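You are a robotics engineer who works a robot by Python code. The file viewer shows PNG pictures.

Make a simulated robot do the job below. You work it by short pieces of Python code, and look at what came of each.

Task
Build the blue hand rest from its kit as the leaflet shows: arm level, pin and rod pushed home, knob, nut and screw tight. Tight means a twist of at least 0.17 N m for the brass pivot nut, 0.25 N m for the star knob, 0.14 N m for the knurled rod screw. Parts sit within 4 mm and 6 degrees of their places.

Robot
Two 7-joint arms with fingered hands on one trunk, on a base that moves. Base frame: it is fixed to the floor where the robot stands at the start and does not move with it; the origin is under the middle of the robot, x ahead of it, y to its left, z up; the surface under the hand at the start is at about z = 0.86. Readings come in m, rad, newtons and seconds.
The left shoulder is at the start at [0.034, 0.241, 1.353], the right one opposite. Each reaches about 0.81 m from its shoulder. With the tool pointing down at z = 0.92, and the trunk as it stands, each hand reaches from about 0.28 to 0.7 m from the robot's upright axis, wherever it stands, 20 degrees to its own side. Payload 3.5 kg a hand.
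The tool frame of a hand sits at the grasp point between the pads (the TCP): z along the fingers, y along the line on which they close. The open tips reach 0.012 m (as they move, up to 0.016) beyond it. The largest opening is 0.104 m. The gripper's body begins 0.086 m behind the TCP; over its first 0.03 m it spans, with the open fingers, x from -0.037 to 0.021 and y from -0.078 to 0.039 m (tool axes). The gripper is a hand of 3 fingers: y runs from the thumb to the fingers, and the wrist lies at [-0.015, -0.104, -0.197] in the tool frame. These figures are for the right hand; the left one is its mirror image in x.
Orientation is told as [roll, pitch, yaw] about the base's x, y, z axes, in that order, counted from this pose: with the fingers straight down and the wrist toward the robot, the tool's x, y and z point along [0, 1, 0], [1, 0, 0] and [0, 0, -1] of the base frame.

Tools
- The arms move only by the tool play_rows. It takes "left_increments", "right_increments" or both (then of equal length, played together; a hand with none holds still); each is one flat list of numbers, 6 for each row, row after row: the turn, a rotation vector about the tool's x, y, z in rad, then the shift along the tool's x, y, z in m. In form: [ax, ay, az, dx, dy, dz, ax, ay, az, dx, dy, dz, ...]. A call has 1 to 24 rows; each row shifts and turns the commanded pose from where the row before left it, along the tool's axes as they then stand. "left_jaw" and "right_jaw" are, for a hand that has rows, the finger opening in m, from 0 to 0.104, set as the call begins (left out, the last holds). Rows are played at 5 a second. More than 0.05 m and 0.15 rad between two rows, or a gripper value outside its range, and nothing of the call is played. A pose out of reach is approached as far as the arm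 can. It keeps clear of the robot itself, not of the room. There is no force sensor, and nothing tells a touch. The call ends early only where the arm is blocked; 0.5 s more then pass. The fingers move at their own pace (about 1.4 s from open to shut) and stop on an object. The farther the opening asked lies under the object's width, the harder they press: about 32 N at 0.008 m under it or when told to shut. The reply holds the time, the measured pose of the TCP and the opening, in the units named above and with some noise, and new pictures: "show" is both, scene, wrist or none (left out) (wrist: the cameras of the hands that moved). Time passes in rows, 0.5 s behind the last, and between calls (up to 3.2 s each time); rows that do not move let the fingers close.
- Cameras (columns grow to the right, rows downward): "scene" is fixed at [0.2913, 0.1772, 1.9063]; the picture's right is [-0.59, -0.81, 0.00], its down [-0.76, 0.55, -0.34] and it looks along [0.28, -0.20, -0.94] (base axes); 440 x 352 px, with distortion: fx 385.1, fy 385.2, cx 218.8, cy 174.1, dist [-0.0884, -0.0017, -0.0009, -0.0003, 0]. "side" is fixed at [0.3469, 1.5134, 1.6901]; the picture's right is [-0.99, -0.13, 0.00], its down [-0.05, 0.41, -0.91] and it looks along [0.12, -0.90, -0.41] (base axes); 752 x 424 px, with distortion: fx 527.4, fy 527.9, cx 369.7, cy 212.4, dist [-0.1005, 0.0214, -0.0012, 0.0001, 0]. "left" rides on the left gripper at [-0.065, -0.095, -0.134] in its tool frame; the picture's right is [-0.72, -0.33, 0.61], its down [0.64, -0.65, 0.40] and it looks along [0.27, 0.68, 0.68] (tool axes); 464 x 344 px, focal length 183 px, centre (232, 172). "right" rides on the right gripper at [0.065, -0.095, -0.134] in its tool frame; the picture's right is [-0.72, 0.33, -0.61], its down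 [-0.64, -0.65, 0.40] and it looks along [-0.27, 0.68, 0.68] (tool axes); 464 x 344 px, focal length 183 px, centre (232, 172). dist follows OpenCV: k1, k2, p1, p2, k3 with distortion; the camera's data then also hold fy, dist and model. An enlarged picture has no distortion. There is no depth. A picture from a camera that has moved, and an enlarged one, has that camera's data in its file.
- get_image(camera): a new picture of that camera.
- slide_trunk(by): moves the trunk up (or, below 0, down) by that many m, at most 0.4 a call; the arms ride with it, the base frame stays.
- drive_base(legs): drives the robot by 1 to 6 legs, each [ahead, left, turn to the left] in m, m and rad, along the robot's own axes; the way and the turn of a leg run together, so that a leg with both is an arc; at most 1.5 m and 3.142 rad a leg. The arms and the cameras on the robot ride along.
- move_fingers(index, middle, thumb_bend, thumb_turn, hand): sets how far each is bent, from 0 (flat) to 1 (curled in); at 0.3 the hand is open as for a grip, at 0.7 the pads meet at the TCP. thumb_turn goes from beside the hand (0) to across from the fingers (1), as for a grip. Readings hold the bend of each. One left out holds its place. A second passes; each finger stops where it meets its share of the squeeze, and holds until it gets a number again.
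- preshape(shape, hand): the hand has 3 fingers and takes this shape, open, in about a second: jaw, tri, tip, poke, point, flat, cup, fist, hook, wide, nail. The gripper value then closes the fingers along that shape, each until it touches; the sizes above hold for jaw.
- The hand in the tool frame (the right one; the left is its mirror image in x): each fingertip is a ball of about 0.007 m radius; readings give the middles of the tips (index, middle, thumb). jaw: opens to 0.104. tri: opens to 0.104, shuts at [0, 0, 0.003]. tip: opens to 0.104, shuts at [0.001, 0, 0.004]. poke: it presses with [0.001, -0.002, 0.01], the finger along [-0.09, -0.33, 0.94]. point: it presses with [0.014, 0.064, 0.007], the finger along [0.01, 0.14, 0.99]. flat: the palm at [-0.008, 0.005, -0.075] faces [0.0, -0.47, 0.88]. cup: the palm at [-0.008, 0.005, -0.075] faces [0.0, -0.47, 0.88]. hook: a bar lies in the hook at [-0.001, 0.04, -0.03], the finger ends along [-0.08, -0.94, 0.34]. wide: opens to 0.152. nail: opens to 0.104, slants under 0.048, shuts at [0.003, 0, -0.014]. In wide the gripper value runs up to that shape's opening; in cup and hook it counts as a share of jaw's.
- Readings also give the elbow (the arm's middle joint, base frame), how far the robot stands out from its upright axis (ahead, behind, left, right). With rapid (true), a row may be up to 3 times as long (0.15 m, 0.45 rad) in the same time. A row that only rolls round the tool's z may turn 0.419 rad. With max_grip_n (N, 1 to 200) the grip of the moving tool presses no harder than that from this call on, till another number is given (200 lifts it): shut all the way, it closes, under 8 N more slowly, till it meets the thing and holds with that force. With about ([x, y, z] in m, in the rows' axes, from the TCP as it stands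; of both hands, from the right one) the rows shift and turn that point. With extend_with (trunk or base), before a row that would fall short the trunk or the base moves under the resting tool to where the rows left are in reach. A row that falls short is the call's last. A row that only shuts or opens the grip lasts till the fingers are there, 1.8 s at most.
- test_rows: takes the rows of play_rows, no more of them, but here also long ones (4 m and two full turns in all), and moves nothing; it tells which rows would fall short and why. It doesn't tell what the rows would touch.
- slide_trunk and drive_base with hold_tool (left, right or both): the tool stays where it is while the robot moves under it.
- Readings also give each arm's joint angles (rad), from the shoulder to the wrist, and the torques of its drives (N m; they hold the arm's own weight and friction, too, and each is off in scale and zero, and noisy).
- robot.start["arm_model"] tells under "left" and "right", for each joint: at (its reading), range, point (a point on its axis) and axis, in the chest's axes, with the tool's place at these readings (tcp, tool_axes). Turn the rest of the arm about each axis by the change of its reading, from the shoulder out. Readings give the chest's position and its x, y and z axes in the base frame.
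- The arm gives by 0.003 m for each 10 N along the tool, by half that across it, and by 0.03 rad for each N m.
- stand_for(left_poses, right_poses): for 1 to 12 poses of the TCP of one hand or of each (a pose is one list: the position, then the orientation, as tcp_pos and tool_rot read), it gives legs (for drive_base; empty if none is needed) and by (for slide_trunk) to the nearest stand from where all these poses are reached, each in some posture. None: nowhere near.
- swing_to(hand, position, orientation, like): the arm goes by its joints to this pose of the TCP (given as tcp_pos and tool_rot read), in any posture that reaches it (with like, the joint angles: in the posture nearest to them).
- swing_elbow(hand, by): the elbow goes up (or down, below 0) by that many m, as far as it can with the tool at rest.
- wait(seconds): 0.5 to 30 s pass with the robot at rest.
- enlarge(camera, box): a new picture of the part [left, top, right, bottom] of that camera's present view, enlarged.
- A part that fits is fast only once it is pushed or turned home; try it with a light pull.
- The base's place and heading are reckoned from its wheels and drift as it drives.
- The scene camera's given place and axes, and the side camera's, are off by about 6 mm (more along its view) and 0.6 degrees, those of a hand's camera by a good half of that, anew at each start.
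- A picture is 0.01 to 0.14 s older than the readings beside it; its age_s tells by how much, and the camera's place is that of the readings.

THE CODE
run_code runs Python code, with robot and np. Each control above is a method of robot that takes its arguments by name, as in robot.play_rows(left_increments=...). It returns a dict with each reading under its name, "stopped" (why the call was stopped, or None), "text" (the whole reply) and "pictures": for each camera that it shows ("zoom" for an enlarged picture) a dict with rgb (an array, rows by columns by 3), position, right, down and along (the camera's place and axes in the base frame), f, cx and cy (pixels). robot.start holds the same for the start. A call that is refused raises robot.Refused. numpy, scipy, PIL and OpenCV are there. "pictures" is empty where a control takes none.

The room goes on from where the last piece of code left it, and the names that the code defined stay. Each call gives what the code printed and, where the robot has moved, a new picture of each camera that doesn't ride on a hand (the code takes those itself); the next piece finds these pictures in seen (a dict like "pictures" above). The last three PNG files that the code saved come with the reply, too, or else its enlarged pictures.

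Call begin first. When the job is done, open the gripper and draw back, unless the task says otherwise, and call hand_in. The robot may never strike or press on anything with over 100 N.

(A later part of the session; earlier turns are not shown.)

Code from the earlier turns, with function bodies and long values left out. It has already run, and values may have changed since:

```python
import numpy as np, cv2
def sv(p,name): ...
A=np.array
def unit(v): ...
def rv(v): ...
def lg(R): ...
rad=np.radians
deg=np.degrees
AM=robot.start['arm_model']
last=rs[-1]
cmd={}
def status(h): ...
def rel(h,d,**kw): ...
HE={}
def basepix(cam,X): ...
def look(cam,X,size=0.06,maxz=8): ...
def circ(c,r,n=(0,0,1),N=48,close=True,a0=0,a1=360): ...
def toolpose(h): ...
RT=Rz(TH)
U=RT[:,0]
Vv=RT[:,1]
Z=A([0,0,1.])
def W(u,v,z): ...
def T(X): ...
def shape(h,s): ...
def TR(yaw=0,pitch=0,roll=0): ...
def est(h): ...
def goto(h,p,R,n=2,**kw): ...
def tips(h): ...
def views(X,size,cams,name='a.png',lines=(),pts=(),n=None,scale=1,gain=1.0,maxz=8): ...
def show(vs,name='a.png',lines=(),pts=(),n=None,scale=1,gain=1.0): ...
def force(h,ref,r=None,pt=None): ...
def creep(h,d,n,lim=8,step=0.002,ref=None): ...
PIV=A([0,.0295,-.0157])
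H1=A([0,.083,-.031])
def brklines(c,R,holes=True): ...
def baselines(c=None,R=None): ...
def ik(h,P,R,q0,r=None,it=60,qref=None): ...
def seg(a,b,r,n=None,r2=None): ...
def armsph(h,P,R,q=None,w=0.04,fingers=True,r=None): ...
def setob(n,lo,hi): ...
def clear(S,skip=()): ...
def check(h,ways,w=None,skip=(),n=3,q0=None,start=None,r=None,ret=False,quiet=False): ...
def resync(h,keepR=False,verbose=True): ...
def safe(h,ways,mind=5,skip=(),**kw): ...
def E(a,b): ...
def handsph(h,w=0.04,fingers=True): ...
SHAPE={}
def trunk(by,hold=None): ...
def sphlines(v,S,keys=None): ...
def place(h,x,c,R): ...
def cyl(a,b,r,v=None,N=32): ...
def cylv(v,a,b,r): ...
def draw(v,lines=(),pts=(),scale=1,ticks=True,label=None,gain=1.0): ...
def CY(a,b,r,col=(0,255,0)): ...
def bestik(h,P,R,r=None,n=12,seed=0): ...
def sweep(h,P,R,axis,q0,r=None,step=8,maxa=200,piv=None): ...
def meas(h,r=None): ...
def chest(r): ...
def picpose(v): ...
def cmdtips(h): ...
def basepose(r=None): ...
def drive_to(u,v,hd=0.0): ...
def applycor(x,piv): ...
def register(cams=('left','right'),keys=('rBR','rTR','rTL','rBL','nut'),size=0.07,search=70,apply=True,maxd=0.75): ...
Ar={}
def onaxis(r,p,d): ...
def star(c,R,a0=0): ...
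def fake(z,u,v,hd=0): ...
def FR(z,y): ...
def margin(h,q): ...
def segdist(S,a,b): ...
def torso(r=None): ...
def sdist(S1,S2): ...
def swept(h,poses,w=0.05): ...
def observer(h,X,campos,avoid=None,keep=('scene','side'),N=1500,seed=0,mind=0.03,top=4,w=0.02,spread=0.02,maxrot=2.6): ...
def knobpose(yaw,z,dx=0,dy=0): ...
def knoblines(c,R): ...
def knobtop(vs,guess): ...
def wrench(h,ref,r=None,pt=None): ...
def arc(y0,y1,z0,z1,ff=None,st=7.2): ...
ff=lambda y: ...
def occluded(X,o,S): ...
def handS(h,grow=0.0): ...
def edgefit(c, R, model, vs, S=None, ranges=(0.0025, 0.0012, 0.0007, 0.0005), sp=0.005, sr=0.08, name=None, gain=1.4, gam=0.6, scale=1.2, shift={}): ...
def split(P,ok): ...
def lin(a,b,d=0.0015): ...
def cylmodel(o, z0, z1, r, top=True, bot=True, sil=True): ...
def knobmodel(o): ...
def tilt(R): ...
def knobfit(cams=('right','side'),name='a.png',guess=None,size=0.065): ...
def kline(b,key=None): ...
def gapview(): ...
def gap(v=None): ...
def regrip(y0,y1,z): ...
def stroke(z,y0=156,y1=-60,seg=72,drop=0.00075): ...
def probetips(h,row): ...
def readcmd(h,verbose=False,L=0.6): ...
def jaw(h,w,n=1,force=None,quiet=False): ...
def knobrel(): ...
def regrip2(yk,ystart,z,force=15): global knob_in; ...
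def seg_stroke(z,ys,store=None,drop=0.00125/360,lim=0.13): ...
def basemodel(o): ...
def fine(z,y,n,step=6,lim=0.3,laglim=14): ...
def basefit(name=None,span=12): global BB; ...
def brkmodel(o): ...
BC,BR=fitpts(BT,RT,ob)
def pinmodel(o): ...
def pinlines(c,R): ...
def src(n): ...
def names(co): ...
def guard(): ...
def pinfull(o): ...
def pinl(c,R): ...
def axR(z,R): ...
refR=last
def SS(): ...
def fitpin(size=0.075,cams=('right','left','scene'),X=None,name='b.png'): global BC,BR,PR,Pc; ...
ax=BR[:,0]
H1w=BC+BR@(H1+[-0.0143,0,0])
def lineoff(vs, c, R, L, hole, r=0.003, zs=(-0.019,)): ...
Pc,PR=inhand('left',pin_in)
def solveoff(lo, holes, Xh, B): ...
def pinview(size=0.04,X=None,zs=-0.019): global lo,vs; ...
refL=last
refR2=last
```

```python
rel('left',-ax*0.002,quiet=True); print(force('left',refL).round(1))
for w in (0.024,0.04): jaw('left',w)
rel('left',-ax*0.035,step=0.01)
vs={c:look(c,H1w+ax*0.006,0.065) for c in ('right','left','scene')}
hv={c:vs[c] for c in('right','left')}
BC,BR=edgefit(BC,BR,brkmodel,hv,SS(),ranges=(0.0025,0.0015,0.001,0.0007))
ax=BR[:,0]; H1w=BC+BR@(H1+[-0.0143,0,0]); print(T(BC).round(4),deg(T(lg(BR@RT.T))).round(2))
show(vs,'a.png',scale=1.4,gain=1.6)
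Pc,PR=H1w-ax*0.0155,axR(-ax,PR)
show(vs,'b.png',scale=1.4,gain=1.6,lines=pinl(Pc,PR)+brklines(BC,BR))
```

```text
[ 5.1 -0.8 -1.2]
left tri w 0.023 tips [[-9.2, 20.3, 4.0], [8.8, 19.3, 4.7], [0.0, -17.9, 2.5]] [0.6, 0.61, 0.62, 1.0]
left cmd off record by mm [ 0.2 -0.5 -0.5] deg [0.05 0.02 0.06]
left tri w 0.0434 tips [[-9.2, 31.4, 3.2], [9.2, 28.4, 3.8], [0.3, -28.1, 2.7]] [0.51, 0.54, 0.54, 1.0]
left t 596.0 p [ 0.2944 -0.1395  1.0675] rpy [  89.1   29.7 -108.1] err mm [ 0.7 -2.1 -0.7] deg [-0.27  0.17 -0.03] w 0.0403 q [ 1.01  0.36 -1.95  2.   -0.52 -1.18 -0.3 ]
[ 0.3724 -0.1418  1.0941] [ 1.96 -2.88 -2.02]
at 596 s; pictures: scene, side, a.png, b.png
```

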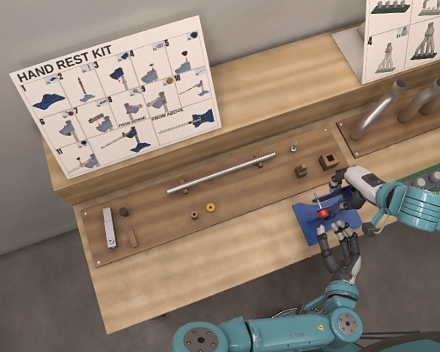

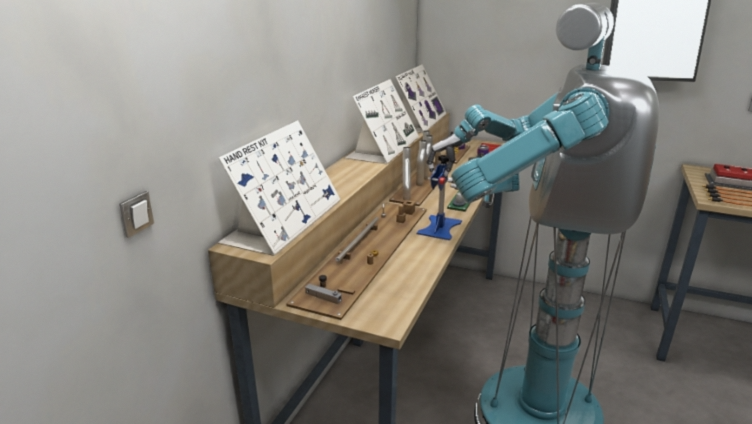

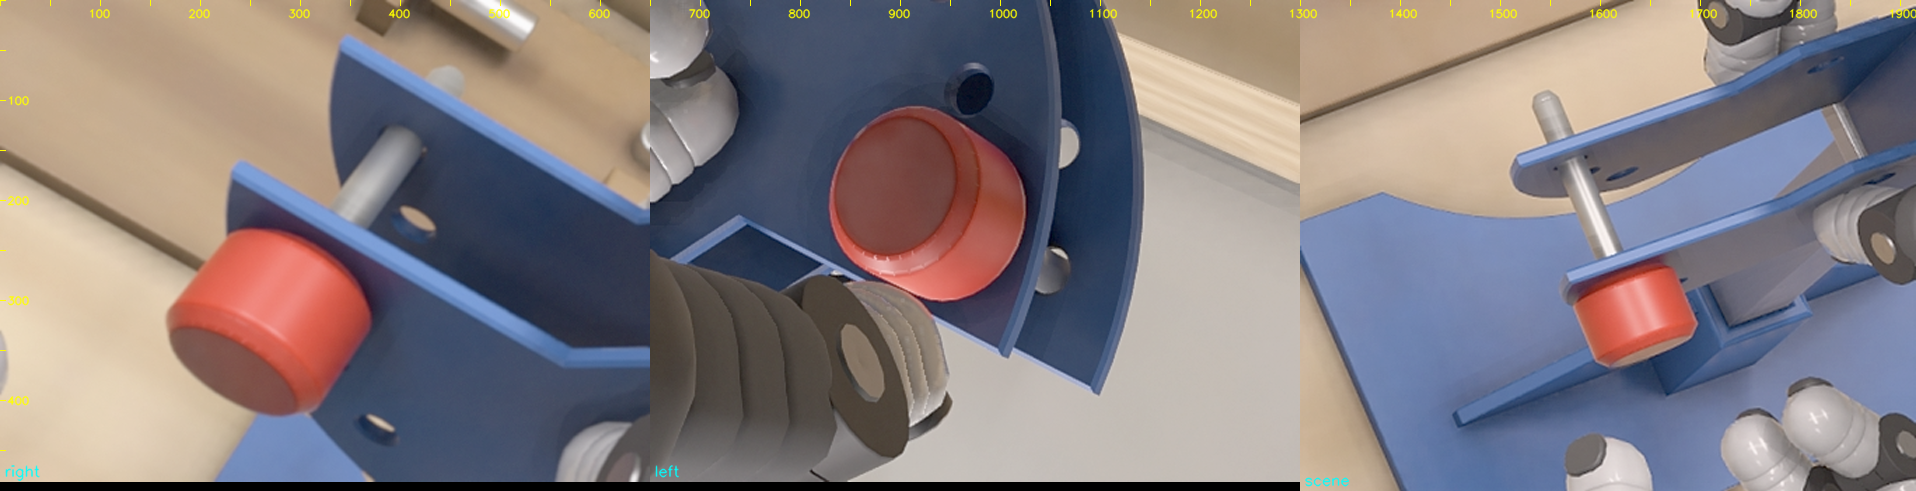

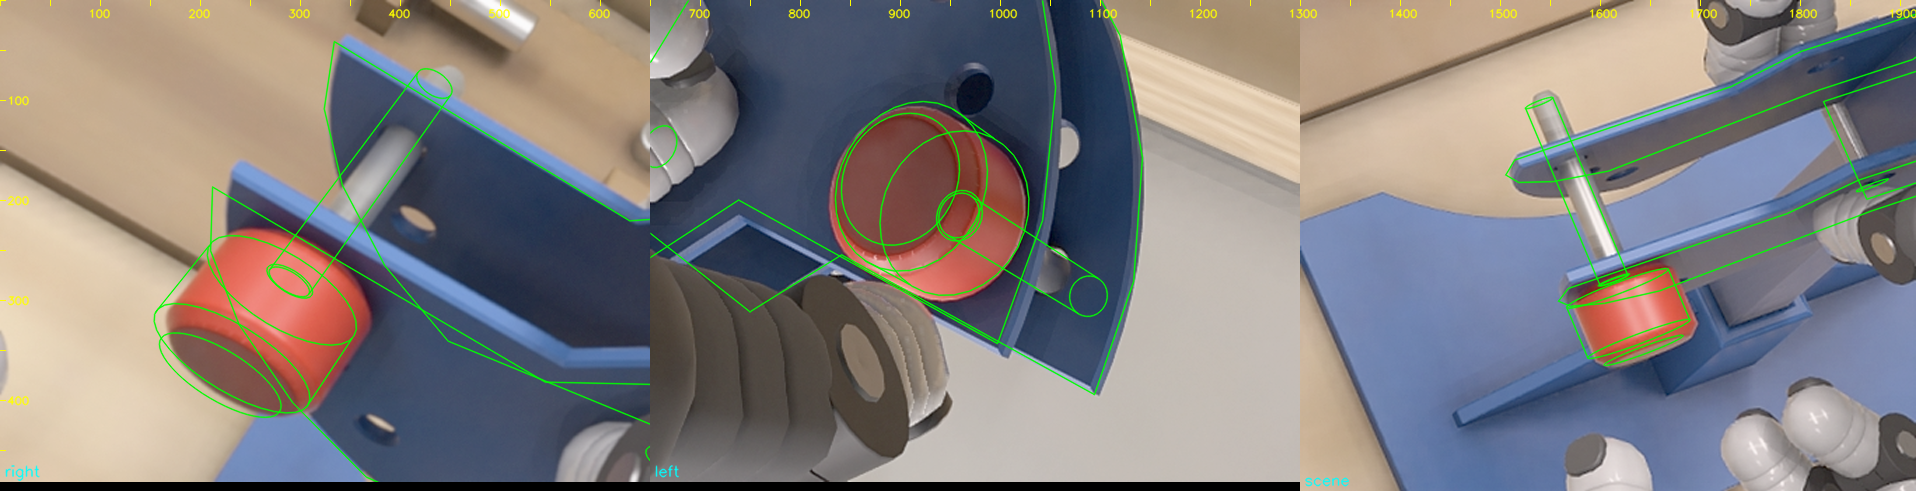

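```python
BC=W(0.3747,-0.1428,1.0950); BR=RT@rv(rad([1.8,0.3,-2.8])); ax=BR[:,0]; H1w=BC+BR@(H1+[-0.0143,0,0])
boxR=None
v0=look('right',H1w+ax*0.006,0.06); uv,d,f=basepix('right',H1w+ax*0.006)
bx=[int(uv[0]-38),int(uv[1]-28),int(uv[0]+38),int(uv[1]+28)]
im0=robot.enlarge(camera='right',box=bx)['pictures']['zoom']['rgb']
jaw('left',0.0,force=12)
rel('left',ax*0.017,step=0.008); refL=last; refR2=last
for i in range(10):
    hit=creep('left',ax*0.0018,1,lim=9,step=0.002,ref=refL); print('   right',force('right',refR2).round(1))
    if hit: break
im1=robot.enlarge(camera='right',box=bx)['pictures']['zoom']['rgb']
rel('left',-ax*0.025,step=0.008)
im2=robot.enlarge(camera='right',box=bx)['pictures']['zoom']['rgb']
sv(cv2.resize(np.concatenate([im0,im1,im2],1),None,fx=1.4,fy=1.4),'a.png')
```

```text
left tri w 0.0 tips [[-9.3, 2.5, 4.6], [8.5, 5.5, 3.0], [-0.1, -4.1, 1.8]] [0.71, 0.71, 0.7, 1.0]
left t 599.2 p [ 0.3098 -0.1442  1.0682] rpy [  89.1   29.7 -108.1] err mm [-0.1 -1.6  0.1] deg [-0.27  0.17 -0.03] w 0.0 q [ 1.02  0.36 -1.93  1.97 -0.5  -1.13 -0.3 ]
[ 0.3371 -0.0586  1.0683] lag [-1.  -1.3  0.2] F [ 1.2 -0.4 -0.3] w 0.0
   right [-0.9  0.2  0.2]
[ 0.3383 -0.0587  1.0682] lag [-1.6 -1.4  0.1] F [ 4.1 -0.8 -0.7] w 0.0
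   right [-3.3  0.7  0.9]
[ 0.3399 -0.0582  1.0675] lag [-1.9 -0.7 -0.6] F [ 6.6 -0.6 -1.6] w 0.0
   right [-3.6  1.2  0.5]
[ 0.3393 -0.0582  1.0669] lag [-4.3 -0.7 -1.1] F [ 8.9 -0.4 -1.8] w 0.0
   right [-3.3  1.9 -0.1]
[ 0.3412 -0.0576  1.0671] lag [-4.1  0.  -0.9] F [ 9.  -0.9 -1.8] w 0.0
   right [-4.7  1.8  0.4]
left t 602.8 p [ 0.2954 -0.1366  1.0689] rpy [  89.1   29.7 -108.1] err mm [0.8 1.1 0.7] deg [-0.27  0.17 -0.03] w 0.0 q [ 1.02  0.36 -1.95  2.02 -0.51 -1.18 -0.3 ]
at 603 s; pictures: scene, side, a.png
```

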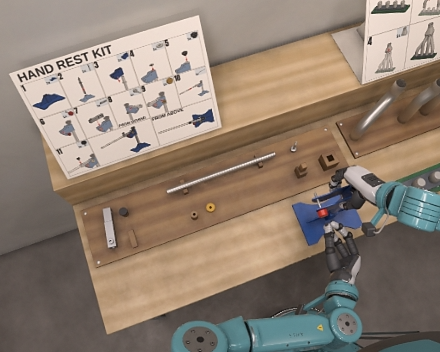

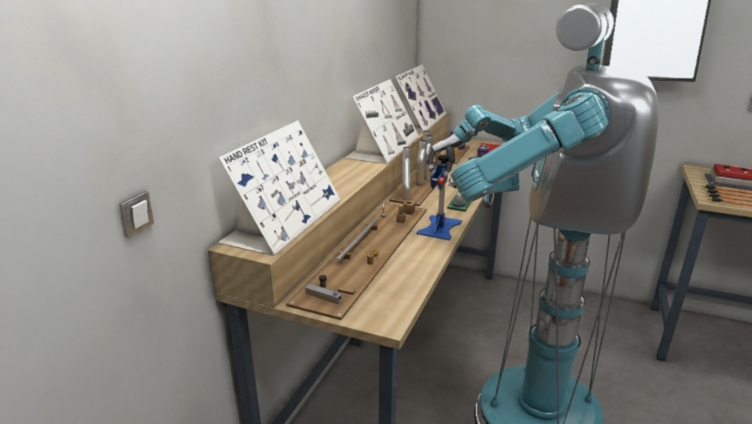

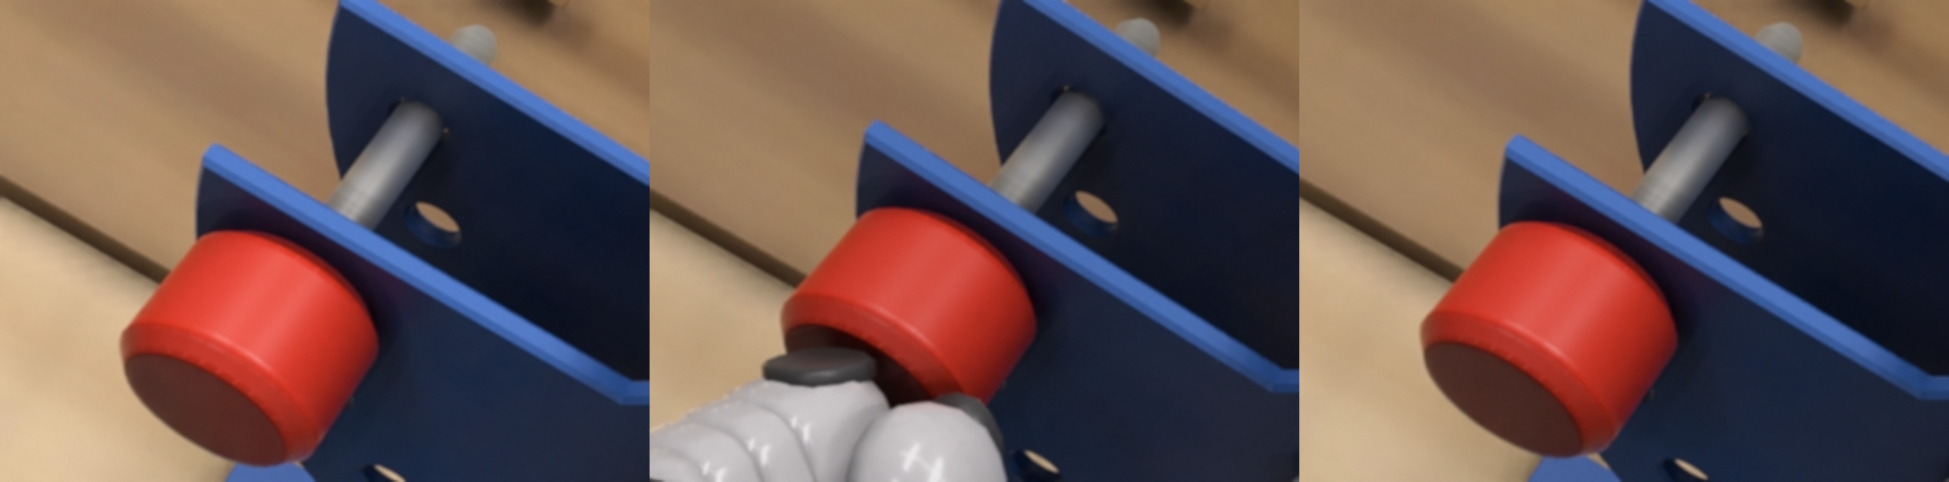

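```python
setob('pinhead',(0.347,-0.071,1.055),(0.365,-0.047,1.079)); setob('pintip',(0.39,-0.064,1.063),(0.408,-0.055,1.071))
Sr=np.concatenate(list(armsph('right',*est('right'),A(last['right_joint angles']),0.045).values()))
o1=observer('left',H1w,H1w+BR@A([-0.001,0.11,0.04]),avoid=Sr,N=1500,mind=0.02,w=0.01,spread=0.0012,maxrot=1.6,keep=())
```

```text
{'rot': 899, 'own': 215, 'avoid': 93, 'hand': 224, 'ik': 27} 42
0.86 [ 0.252 -0.075  1.064] cam [0.368 0.05  1.11 ] rpy [ 73.  41. 167.] q [ 1.38  0.45 -1.94  1.62 -0.68  0.79 -0.55] clear 0.059 occ 1
0.85 [ 0.246 -0.073  1.088] cam [0.369 0.053 1.111] rpy [ 73.  27. 169.] q [ 1.43  0.42 -1.96  1.55 -0.48  0.95 -0.45] clear 0.063 occ 1
0.84 [ 0.251 -0.077  1.083] cam [0.368 0.053 1.109] rpy [ 91.  47. 178.] q [ 1.02  0.54 -1.49  1.61 -0.92  0.95 -0.65] clear 0.064 occ 1
0.84 [ 0.248 -0.077  1.089] cam [0.371 0.049 1.112] rpy [ 74.  28. 169.] q [ 1.4   0.43 -1.92  1.54 -0.52  0.96 -0.47] clear 0.059 occ 1
at 603 s; pictures: none, as the robot has not moved
```

```python
Rq=TR(-90); cam=H1w+BR@A([-0.001,0.135,0.10]); Pq=cam-Rq@HE['left'][0]; print(T(Pq))
ways=[(W(0.305,0.0,1.07),cmd['left'][1]),(W(0.38,0.05,1.06),Rq),(Pq,Rq)]
safe('left',ways,step=0.025,mind=15)
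vs={'left':look('left',H1w+ax*0.01,0.06)}
print((BR.T@(vs['left']['o']-H1w)).round(4))
show(vs,'a.png',scale=2.5,gain=1.8)
```

```text
[ 0.435  -0.0225  1.0369]
clear [(8, ('fingers', 'pintip'), '21/22'), (14, ('fingers', 'nose'), '20/22'), (22, ('fingers', 'pinhead'), '1/22')] ik err 0.0 q [ 1.35  0.19 -1.67  0.93  2.04 -0.92 -1.08]
Traceback (most recent call last):
  File "code124", line 3, in <module>
    safe('left',ways,step=0.025,mind=15)
    ~~~~^^^^^^^^^^^^^^^^^^^^^^^^^^^^^^^^
  File "code42", line 6, in safe
    if d<mind: raise RuntimeError('too close')
               ^^^^^^^^^^^^^^^^^^^^^^^^^^^^^^^
RuntimeError: too close
at 603 s; pictures: scene, side
```

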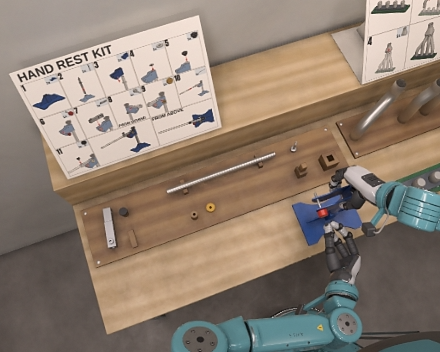

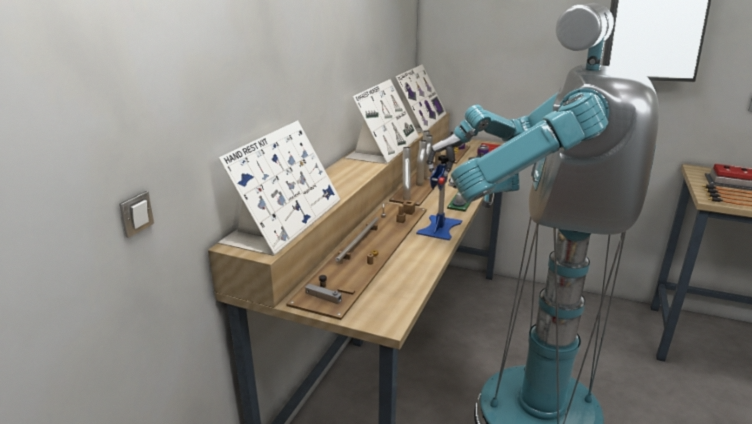

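```python
cam=H1w+BR@A([-0.001,0.165,0.11]); Pq=cam-Rq@HE['left'][0]; print(T(Pq))
ways=[(W(0.305,0.0,1.07),cmd['left'][1]),(W(0.38,0.06,1.06),Rq),(Pq,Rq)]
safe('left',ways,step=0.025,mind=15)
vs={'left':look('left',H1w+ax*0.01,0.06)}
print((BR.T@(vs['left']['o']-H1w)).round(4))
show(vs,'a.png',scale=2.5,gain=1.8)
```

```text
[0.4365 0.0071 1.0478]
clear [(22, ('fingers', 'pinhead'), '1/21'), (28, ('fingers', 'pintip'), '21/21'), (31, ('fingers', 'nose'), '20/21')] ik err 0.0 q [ 1.38  0.28 -1.68  1.    2.07 -0.93 -1.09]
left t 608.1 p [ 0.4221 -0.109   1.0464] rpy [   0.     0.1 -105.1] err mm [-1.3 -2.4 -1.4] deg [ 0.06 -0.01 -0.03] w 0.0 q [ 1.36  0.28 -1.65  1.    2.03 -0.94 -1.08]
[-0.0016  0.1634  0.1094]
at 608 s; pictures: scene, side, a.png
```

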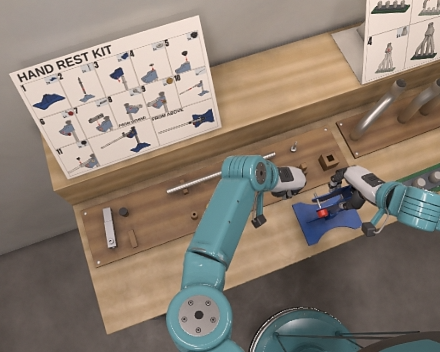

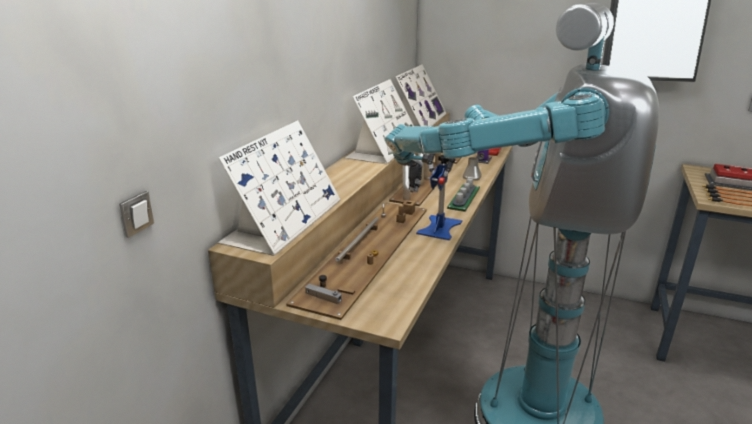

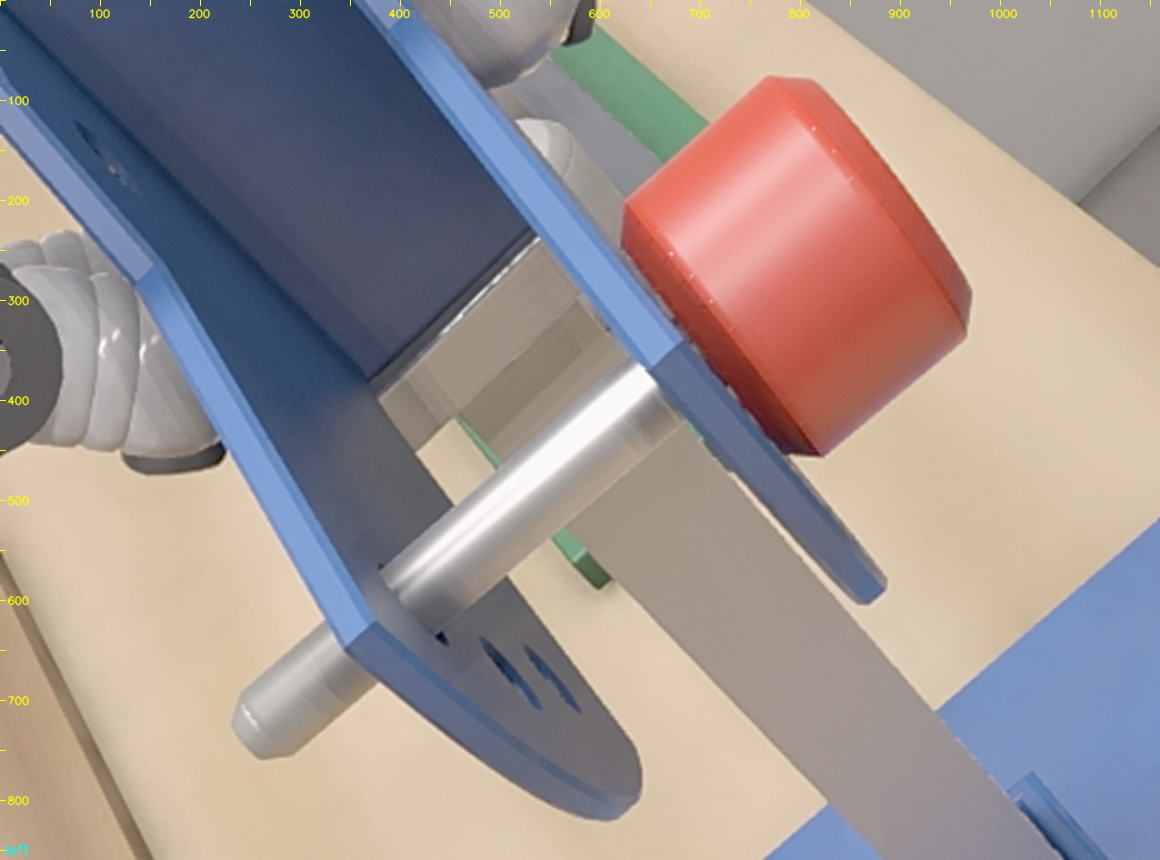

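```python
PVb=BC+BR@(PIV+[0.0143,0,0]); PVf=BC+BR@(PIV+[-0.0143,0,0]); print(T(PVb),T(PVf))
def boltR(a,phi,B=None):
    B=BR if B is None else B
    # hand from the right (z=+v), y=-z ; tilted by a toward the bolt direction (-u); rolled by phi about u (+: from above)
    R=np.stack([[1,0,0],[0,0,-1],[0,1,0]],1).astype(float)   # x=+u,y=-z,z=+v
    R=rv([0,0,rad(a)])@R; R=rv([-rad(phi),0,0])@R
    return B@R
print((RT.T@boltR(30,0)).T.round(2),(RT.T@boltR(30,45)).T.round(2))
SHAPE['right']='tip'
for (bu,bv,zc,hd) in ((-0.086,-0.023,1.39,0),(-0.03,-0.06,1.39,0),(-0.03,-0.06,1.3,0),(-0.03,-0.1,1.39,15)):
    r=fake(zc,bu,bv,rad(hd)) if hd==0 else fake(zc,bu,bv,hd)
    for a in (15,30,45):
        s=''
        for phi in (-60,-30,0,30):
            R=boltR(a,phi); m=[]
            for d in (0.06,0.007):
                qs=bestik('right',PVb+ax*d,R,r,4)
                if qs:
                    q=max(qs,key=lambda q:margin('right',q)); m.append((round(margin('right',q),2),round(q[3],2)))
                else: m.append(None)
            s+=' | %d %s'%(phi,[tuple(map(float,x)) if x else None for x in m])
        print(bu,bv,zc,hd,'a',a,s)
SHAPE.pop('right'); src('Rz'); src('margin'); print(AM['right']['range'])
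```

```text
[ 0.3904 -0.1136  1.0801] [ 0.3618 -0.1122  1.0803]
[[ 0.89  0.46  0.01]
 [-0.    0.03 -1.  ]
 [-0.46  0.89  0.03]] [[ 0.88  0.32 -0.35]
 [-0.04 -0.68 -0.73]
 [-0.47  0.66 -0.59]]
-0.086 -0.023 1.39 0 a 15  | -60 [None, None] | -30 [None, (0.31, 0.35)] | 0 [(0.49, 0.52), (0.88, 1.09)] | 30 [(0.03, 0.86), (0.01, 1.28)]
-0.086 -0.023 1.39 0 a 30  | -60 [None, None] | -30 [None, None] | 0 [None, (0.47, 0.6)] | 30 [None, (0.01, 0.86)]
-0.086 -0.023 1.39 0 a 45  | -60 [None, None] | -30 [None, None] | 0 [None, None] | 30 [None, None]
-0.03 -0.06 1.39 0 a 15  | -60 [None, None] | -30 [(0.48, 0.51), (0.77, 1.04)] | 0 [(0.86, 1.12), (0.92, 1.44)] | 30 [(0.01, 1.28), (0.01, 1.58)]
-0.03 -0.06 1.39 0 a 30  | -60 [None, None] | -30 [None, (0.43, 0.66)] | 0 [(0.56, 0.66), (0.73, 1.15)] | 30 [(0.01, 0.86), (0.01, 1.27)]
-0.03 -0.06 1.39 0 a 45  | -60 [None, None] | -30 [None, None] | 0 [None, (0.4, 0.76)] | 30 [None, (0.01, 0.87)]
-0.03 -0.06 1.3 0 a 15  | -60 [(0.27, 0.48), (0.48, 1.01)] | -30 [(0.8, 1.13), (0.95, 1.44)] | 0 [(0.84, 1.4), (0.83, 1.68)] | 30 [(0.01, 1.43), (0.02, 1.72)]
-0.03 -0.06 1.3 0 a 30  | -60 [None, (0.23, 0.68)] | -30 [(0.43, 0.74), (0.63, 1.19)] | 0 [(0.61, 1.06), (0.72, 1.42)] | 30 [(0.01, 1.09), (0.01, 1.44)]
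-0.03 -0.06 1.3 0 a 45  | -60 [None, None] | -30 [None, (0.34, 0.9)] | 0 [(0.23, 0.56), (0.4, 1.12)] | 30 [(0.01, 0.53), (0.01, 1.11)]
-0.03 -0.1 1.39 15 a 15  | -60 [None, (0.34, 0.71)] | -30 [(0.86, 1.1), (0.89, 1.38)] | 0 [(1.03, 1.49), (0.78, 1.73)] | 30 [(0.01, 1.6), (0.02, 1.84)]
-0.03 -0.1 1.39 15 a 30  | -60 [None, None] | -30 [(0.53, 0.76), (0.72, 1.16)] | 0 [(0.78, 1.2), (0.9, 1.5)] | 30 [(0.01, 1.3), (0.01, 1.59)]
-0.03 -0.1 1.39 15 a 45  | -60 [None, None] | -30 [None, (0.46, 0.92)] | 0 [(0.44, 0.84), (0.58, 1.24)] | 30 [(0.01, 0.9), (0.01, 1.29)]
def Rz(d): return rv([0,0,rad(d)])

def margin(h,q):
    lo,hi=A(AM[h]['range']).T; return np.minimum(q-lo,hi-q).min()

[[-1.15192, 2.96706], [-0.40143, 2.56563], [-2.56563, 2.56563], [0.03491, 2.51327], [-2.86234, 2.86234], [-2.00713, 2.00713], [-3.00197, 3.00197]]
at 608 s; pictures: none, as the robot has not moved
```

```python
print({k:T(v).round(4) for k,v in Ar.items()})
def feas(h,P,R,r,n=6,w=0.04):
    qs=bestik(h,P,R,r,n)
    if not qs: return None
    q=max(qs,key=lambda q:margin(h,q)); return round(float(margin(h,q)),2),q.round(2).tolist(),clear(armsph(h,P,R,q,w,fingers=False,r=r))[0]
print('arm pick')
for (bu,bv,zc,hd) in ((0.0,0.0,1.3,0),(0.0,-0.1,1.3,0),(0.0,0.1,1.3,0),(0.0,0.1,1.2,20),(0.0,0.0,1.2,0)):
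    r=fake(zc,bu,bv,hd)
    for lean in (0,25):
        R=rv(Vv*rad(-lean))@TR(83); print((bu,bv,zc,hd),lean,T(R[:,2]).round(2),feas('left',W(0.535,0.4435,0.876),R,r))
print('bolt pick')
for (bu,bv,zc,hd) in ((-0.03,-0.06,1.3,0),(0.0,-0.15,1.3,0),(-0.03,-0.2,1.3,0),(-0.03,-0.15,1.3,-15)):
    r=fake(zc,bu,bv,hd)
    for yaw in (-30,-50,-70):
        print((bu,bv,zc,hd),yaw,feas('left',W(0.5924,-0.1317,0.905),TR(yaw),r))
```

```text
{'boss': array([0.51  , 0.4457, 0.8901]), 'p0l': array([0.6071, 0.4439, 0.8816]), 'p0r': array([0.6045, 0.4233, 0.8816]), 'p1l': array([0.4973, 0.4579, 0.8822]), 'p1r': array([0.495 , 0.4363, 0.8816])}
arm pick
(0.0, 0.0, 1.3, 0) 0 [ 0.  0. -1.] (0.44, [0.66, 0.33, -0.2, 1.08, -0.25, -1.56, 1.44], (52, 'cam', 'shelf'))
(0.0, 0.0, 1.3, 0) 25 [ 0.42  0.   -0.91] (0.72, [0.34, 0.38, -0.13, 1.45, -0.3, -1.29, 1.73], (45, 'palm', 'armp'))
(0.0, -0.1, 1.3, 0) 0 [ 0.  0. -1.] (0.66, [0.77, 0.5, -0.25, 0.82, -0.09, -1.35, 1.37], (52, 'cam', 'shelf'))
(0.0, -0.1, 1.3, 0) 25 [ 0.42  0.   -0.91] (0.91, [0.38, 0.52, -0.02, 1.25, -0.15, -1.09, 1.61], (45, 'palm', 'armp'))
(0.0, 0.1, 1.3, 0) 0 [ 0.  0. -1.] (0.32, [0.64, 0.13, -0.21, 1.16, -0.43, -1.69, 1.5], (52, 'cam', 'shelf'))
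(0.0, 0.1, 1.3, 0) 25 [ 0.42  0.   -0.91] (0.59, [0.34, 0.19, -0.21, 1.51, -0.5, -1.42, 1.78], (45, 'palm', 'armp'))
(0.0, 0.1, 1.2, 20) 0 [ 0.  0. -1.] (0.26, [1.21, 0.01, -1.05, 0.85, 0.27, -1.75, 1.73], (52, 'cam', 'shelf'))
(0.0, 0.1, 1.2, 20) 25 [ 0.42  0.   -0.91] (0.41, [0.76, 0.04, -0.62, 1.39, -0.34, -1.6, 1.74], (45, 'palm', 'armp'))
(0.0, 0.0, 1.2, 0) 0 [ 0.  0. -1.] (0.35, [0.77, -0.06, 0.42, 1.4, -0.87, -1.61, 0.87], (52, 'cam', 'shelf'))
(0.0, 0.0, 1.2, 0) 25 [ 0.42  0.   -0.91] (0.42, [0.4, 0.46, -0.08, 1.76, -0.21, -1.59, 1.59], (45, 'palm', 'armp'))
bolt pick
(-0.03, -0.06, 1.3, 0) -30 None
(-0.03, -0.06, 1.3, 0) -50 None
(-0.03, -0.06, 1.3, 0) -70 None
(0.0, -0.15, 1.3, 0) -30 (0.59, [1.11, 0.19, -1.34, 1.05, 0.82, -0.82, 0.43], (20, 'palm', 'shelf'))
(0.0, -0.15, 1.3, 0) -50 (0.56, [1.38, 0.16, -1.88, 0.88, 1.73, -0.51, -0.22], (25, 'palm', 'shelf'))
(0.0, -0.15, 1.3, 0) -70 (0.42, [1.21, 0.02, -1.31, 0.48, 1.71, -0.9, -1.02], (33, 'palm', 'shelf'))
(-0.03, -0.2, 1.3, 0) -30 (0.64, [1.2, 0.24, -1.44, 0.92, 1.06, -0.7, 0.25], (20, 'palm', 'shelf'))
(-0.03, -0.2, 1.3, 0) -50 (0.56, [1.17, 0.16, -1.25, 0.67, 1.43, -0.78, -0.55], (25, 'palm', 'shelf'))
(-0.03, -0.2, 1.3, 0) -70 None
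(-0.03, -0.15, 1.3, -15) -30 (0.94, [1.01, 0.54, -1.19, 1.29, 0.74, -0.87, 0.55], (20, 'palm', 'shelf'))
(-0.03, -0.15, 1.3, -15) -50 (0.95, [1.05, 0.55, -1.21, 1.16, 1.15, -0.77, -0.07], (25, 'palm', 'shelf'))
(-0.03, -0.15, 1.3, -15) -70 (0.89, [1.18, 0.5, -1.38, 0.92, 1.72, -0.78, -0.76], (33, 'palm', 'shelf'))
at 608 s; pictures: none, as the robot has not moved
```

```python
for w in (0.032,0.04,0.056): jaw('right',w)
Pq,Rq=cmd['right']
safe('right',[(Pq+Z*0.035+Vv*0.004,Rq),(Pq+Z*0.10+Vv*0.004,Rq)],step=0.015,mind=3)
vs={c:look(c,BC+BR@A([0,0.045,-0.025]),0.13) for c in ('right','left','scene')}
show(vs,'a.png',scale=1.4,gain=1.5,lines=brklines(BC,BR))
guard()
```

```text
right tri w 0.0326 tips [[9.1, 23.3, 4.2], [-8.1, 23.1, 4.0], [1.6, -22.2, 1.8]] [0.58, 0.58, 0.57, 1.0]
right cmd off record by mm [-0.9  0.1 -0.6] deg [ 0.02 -0.05  0.03]
right tri w 0.0402 tips [[8.1, 26.5, 3.3], [-8.2, 27.4, 4.5], [0.2, -28.3, 1.3]] [0.55, 0.55, 0.54, 1.0]
right tri w 0.0537 tips [[7.5, 34.9, 3.8], [-8.1, 35.1, 4.0], [0.7, -36.3, 1.6]] [0.49, 0.49, 0.5, 1.0]
right cmd off record by mm [ 0.5  0.2 -0.7] deg [ 0.04  0.02 -0.04]
clear [(8, ('fingers', 'knobtop'), '2/6'), (10, ('fingers', 'brk'), '1/6'), (11, ('fingers', 'nose'), '1/6')] ik err 0.0 q [ 0.89  0.42 -0.81  2.07  0.54 -1.77  1.12]
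right t 612.5 p [ 0.3351 -0.1981  1.1737] rpy [ 10.9   0.8 -17.7] err mm [-1.1  0.3  0.8] deg [-0.2   0.02 -0.13] w 0.0539 q [ 0.88  0.41 -0.8   2.08  0.53 -1.78  1.12]
at 612 s; pictures: scene, side, a.png
```

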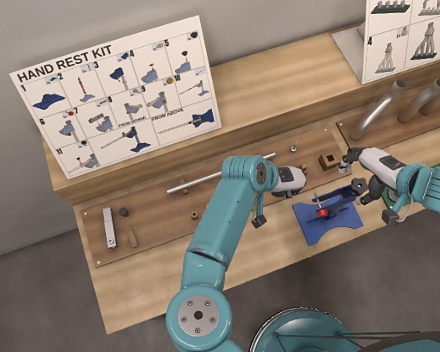

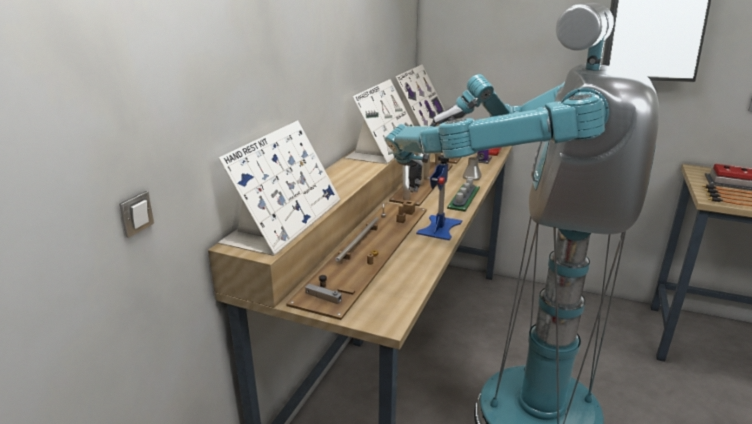

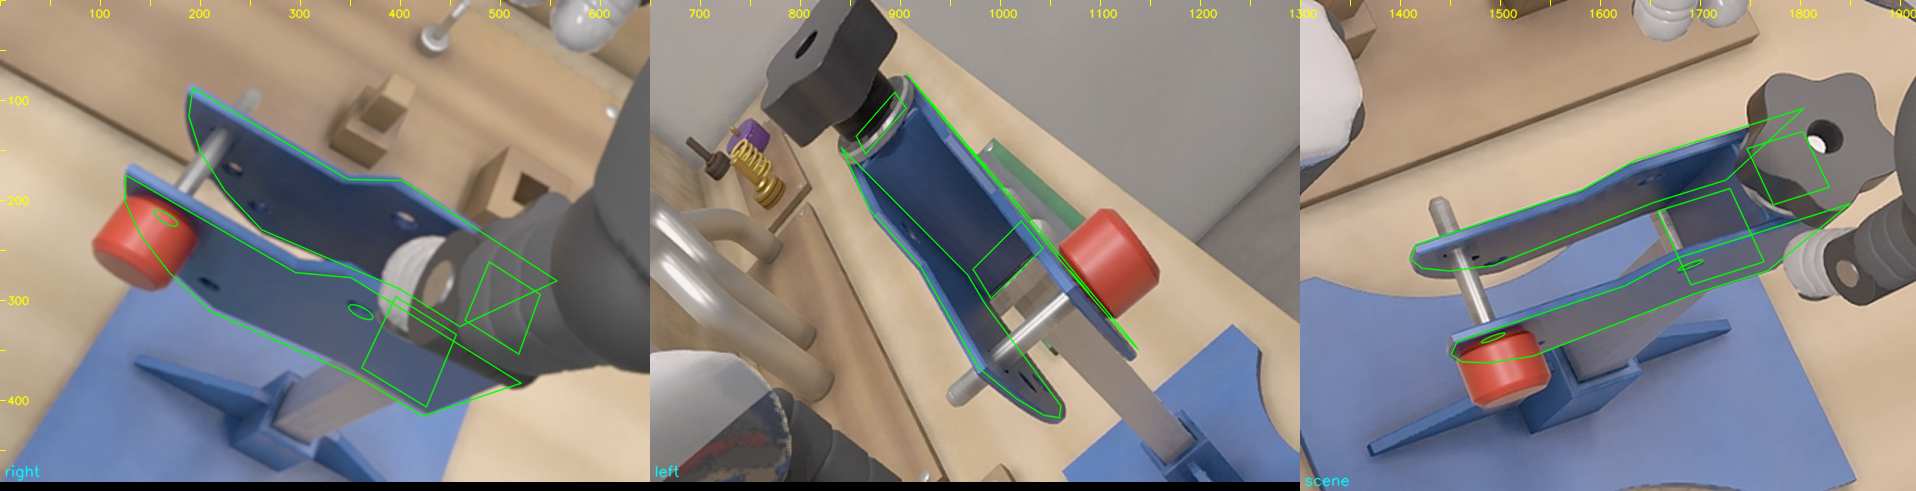

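```python
safe('left',[(W(0.43,0.04,1.10),TR(-80)),(W(0.42,0.08,1.19),TR(-40))],mind=15)
safe('right',[(W(0.36,-0.22,1.20),cmd['right'][1]),(W(0.22,-0.45,1.20),TR(5))],mind=15)
shape('left','tip'); shape('right','tip')
drive_to(0.0,-0.15,0)
trunk(1.31-last['chest position'][2])
status('left'); status('right'); print(last['stands out'])
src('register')
```

```text
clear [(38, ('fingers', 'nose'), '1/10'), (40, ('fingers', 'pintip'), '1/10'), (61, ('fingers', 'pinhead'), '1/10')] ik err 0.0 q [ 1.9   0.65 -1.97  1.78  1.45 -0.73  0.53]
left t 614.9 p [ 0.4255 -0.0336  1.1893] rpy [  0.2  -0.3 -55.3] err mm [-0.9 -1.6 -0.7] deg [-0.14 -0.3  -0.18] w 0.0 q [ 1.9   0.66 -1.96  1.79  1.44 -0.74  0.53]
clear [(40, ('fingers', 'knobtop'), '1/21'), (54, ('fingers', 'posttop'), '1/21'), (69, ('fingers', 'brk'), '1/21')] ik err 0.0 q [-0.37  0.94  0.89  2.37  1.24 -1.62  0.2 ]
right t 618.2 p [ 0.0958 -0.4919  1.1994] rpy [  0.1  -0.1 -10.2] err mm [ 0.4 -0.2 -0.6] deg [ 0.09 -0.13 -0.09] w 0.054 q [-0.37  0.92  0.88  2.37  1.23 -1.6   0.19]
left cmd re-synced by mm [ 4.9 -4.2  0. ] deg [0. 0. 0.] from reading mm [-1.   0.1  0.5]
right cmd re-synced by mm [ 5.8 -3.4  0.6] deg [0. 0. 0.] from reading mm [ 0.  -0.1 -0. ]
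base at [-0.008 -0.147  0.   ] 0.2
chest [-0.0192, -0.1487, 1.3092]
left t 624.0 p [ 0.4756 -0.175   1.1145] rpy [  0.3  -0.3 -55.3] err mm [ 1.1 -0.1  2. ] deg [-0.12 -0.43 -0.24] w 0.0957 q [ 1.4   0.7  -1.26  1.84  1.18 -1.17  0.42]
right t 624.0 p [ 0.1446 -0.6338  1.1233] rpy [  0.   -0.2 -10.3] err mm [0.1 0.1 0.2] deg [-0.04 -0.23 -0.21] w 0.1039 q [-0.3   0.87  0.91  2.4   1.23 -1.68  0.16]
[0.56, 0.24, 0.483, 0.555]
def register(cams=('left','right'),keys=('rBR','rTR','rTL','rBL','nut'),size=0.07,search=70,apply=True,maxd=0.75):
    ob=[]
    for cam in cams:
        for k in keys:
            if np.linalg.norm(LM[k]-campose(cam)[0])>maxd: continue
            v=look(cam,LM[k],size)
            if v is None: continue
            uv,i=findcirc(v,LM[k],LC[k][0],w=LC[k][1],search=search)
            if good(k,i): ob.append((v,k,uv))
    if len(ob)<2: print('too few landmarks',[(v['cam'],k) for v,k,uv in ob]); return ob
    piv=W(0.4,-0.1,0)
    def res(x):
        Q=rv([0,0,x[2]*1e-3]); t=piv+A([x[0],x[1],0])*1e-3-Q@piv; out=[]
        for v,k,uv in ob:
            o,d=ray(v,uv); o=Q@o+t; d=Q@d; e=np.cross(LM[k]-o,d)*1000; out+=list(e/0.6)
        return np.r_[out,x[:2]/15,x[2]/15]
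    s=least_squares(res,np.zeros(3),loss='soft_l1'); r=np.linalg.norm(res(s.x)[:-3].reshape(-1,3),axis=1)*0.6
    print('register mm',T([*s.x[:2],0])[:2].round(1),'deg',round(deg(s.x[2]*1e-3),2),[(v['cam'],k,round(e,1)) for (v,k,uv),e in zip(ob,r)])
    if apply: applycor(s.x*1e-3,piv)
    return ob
at 624 s; pictures: scene, side
```

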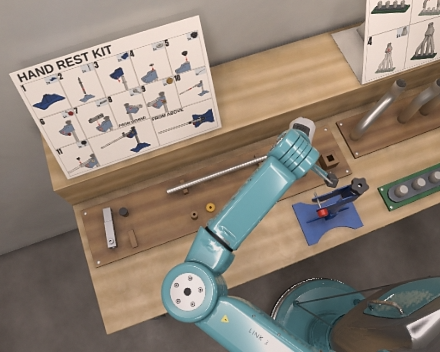

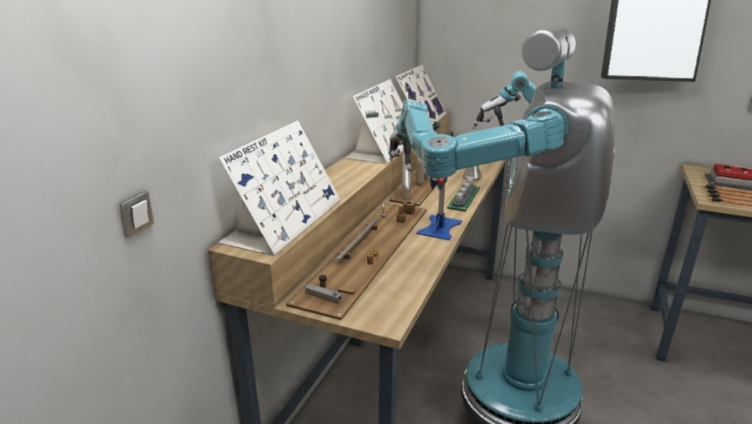

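```python
ob=register()
jaw('left',0.02,force=12)
BT=W(0.5924,-0.1317,0.9145)
Rb=TR(-50)
ways=[(BT+Z*0.09-U*0.01,Rb),(BT+Z*0.03,Rb)]
check('left',ways+[(BT-Z*0.010,Rb)],n=5,skip=('bolt',))
safe('left',ways,mind=12,step=0.025)
def boltl(c,R): return [CY(c,c+R[:,2]*0.010,0.008),CY(c+R[:,2]*0.010,c+R[:,2]*0.0545,0.003)]
Bc,BRo=BT-Z*0.0545,RT.copy()
vs=views(BT-Z*0.02,0.08,['left','scene','side'],scale=1.2,lines=boltl(Bc,BRo))
```

```text
register mm [-2.2  0.8] deg 0.13 [('left', 'rBR', np.float64(0.3)), ('left', 'rTR', np.float64(0.4))]
left tip w 0.0214 tips [[-0.9, 15.1, 2.2], [9.1, -4.5, -46.3], [0.2, -16.1, 2.5]] [0.64, 0.93, 0.61, 1.0]
left cmd off record by mm [ 0.8  0.1 -0.4] deg [-0.01 -0.24 -0.26]
clear [(25, ('palm', 'shelf'), '15/15'), (26, ('fingers', 'shelf'), '14/15'), (29, ('fingers', 'rod'), '15/15'), (33, ('fingers', 'peg'), '15/15'), (54, ('cam', 'knobtop'), '8/15')] ik err 0.0 q [ 1.15  0.13 -1.34  0.79  1.3  -0.73 -0.31]
clear [(20, ('fingers', 'bolt'), '13/13'), (27, ('fingers', 'shelf'), '13/13'), (39, ('palm', 'shelf'), '13/13')] ik err 0.0 q [ 1.21  0.19 -1.34  0.94  1.27 -0.8  -0.2 ]
left t 632.1 p [ 0.5364 -0.2824  0.9451] rpy [ -0.1   0.  -64.9] err mm [-1.4 -1.2  0.6] deg [-0.05  0.1   0.15] w 0.0187 q [ 1.19  0.18 -1.31  0.94  1.24 -0.82 -0.19]
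at 632 s; pictures: scene, side, a.png
```

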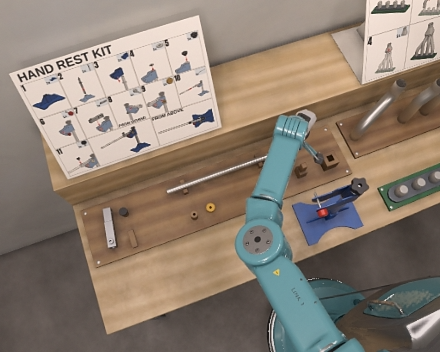

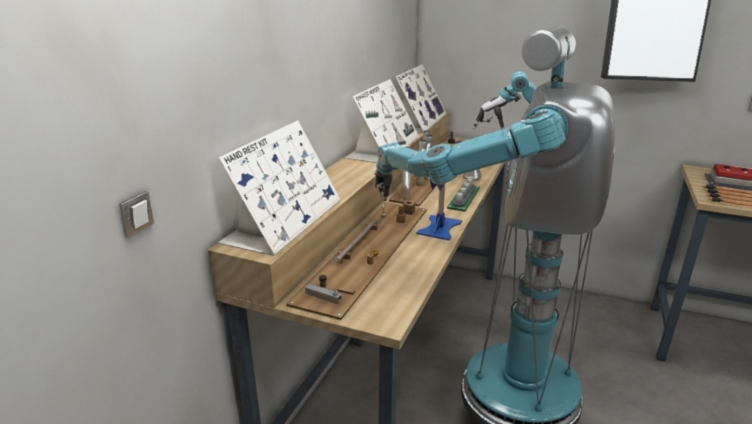

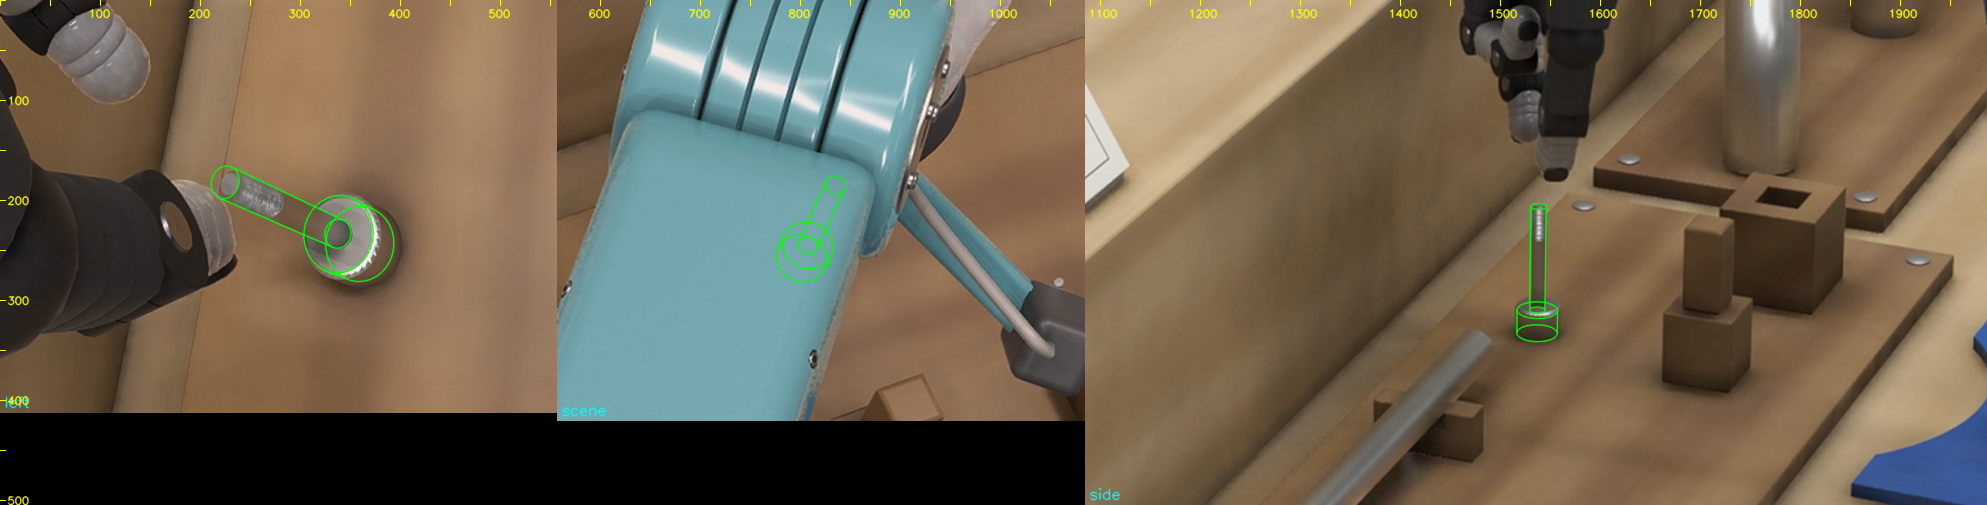

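```python
def boltmodel(o): return cylmodel(o,0.0008,0.0095,0.008,top=True,bot=True)+cylmodel(o,0.012,0.0535,0.003,top=False,bot=False)
Pg=BT-Z*0.009-Rb@A([-0.0004,-0.0005,0])
goto('left',Pg,Rb,step=0.01)
vs={c:look(c,BT-Z*0.02,0.055) for c in('left','side')}
tl=[circ(t,0.007,unit(vs['left']['o']-t)) for t in (tips('left')[0],tips('left')[2])]
show(vs,'a.png',scale=1.6,gain=1.5); show(vs,'b.png',scale=1.6,gain=1.5,lines=boltl(Bc,BRo)+tl)
P,R=toolpose('left'); print((R.T@(BT-P)*1000).round(1),last['left_fingertips'])
```

```text
left at [ 0.5927 -0.1327  0.9051] off mm [-0.3 -0.9 -0.4] deg [-0.03  0.03 -0.27] q [ 1.13  0.12 -1.29  0.79  1.28 -0.75 -0.33]
[ 0.3 -0.8 -9.4] [[0.0004, 0.0167, 0.0045], [0.0089, -0.0029, -0.047], [-0.0004, -0.0185, 0.0034]]
at 634 s; pictures: scene, side, a.png, b.png
```

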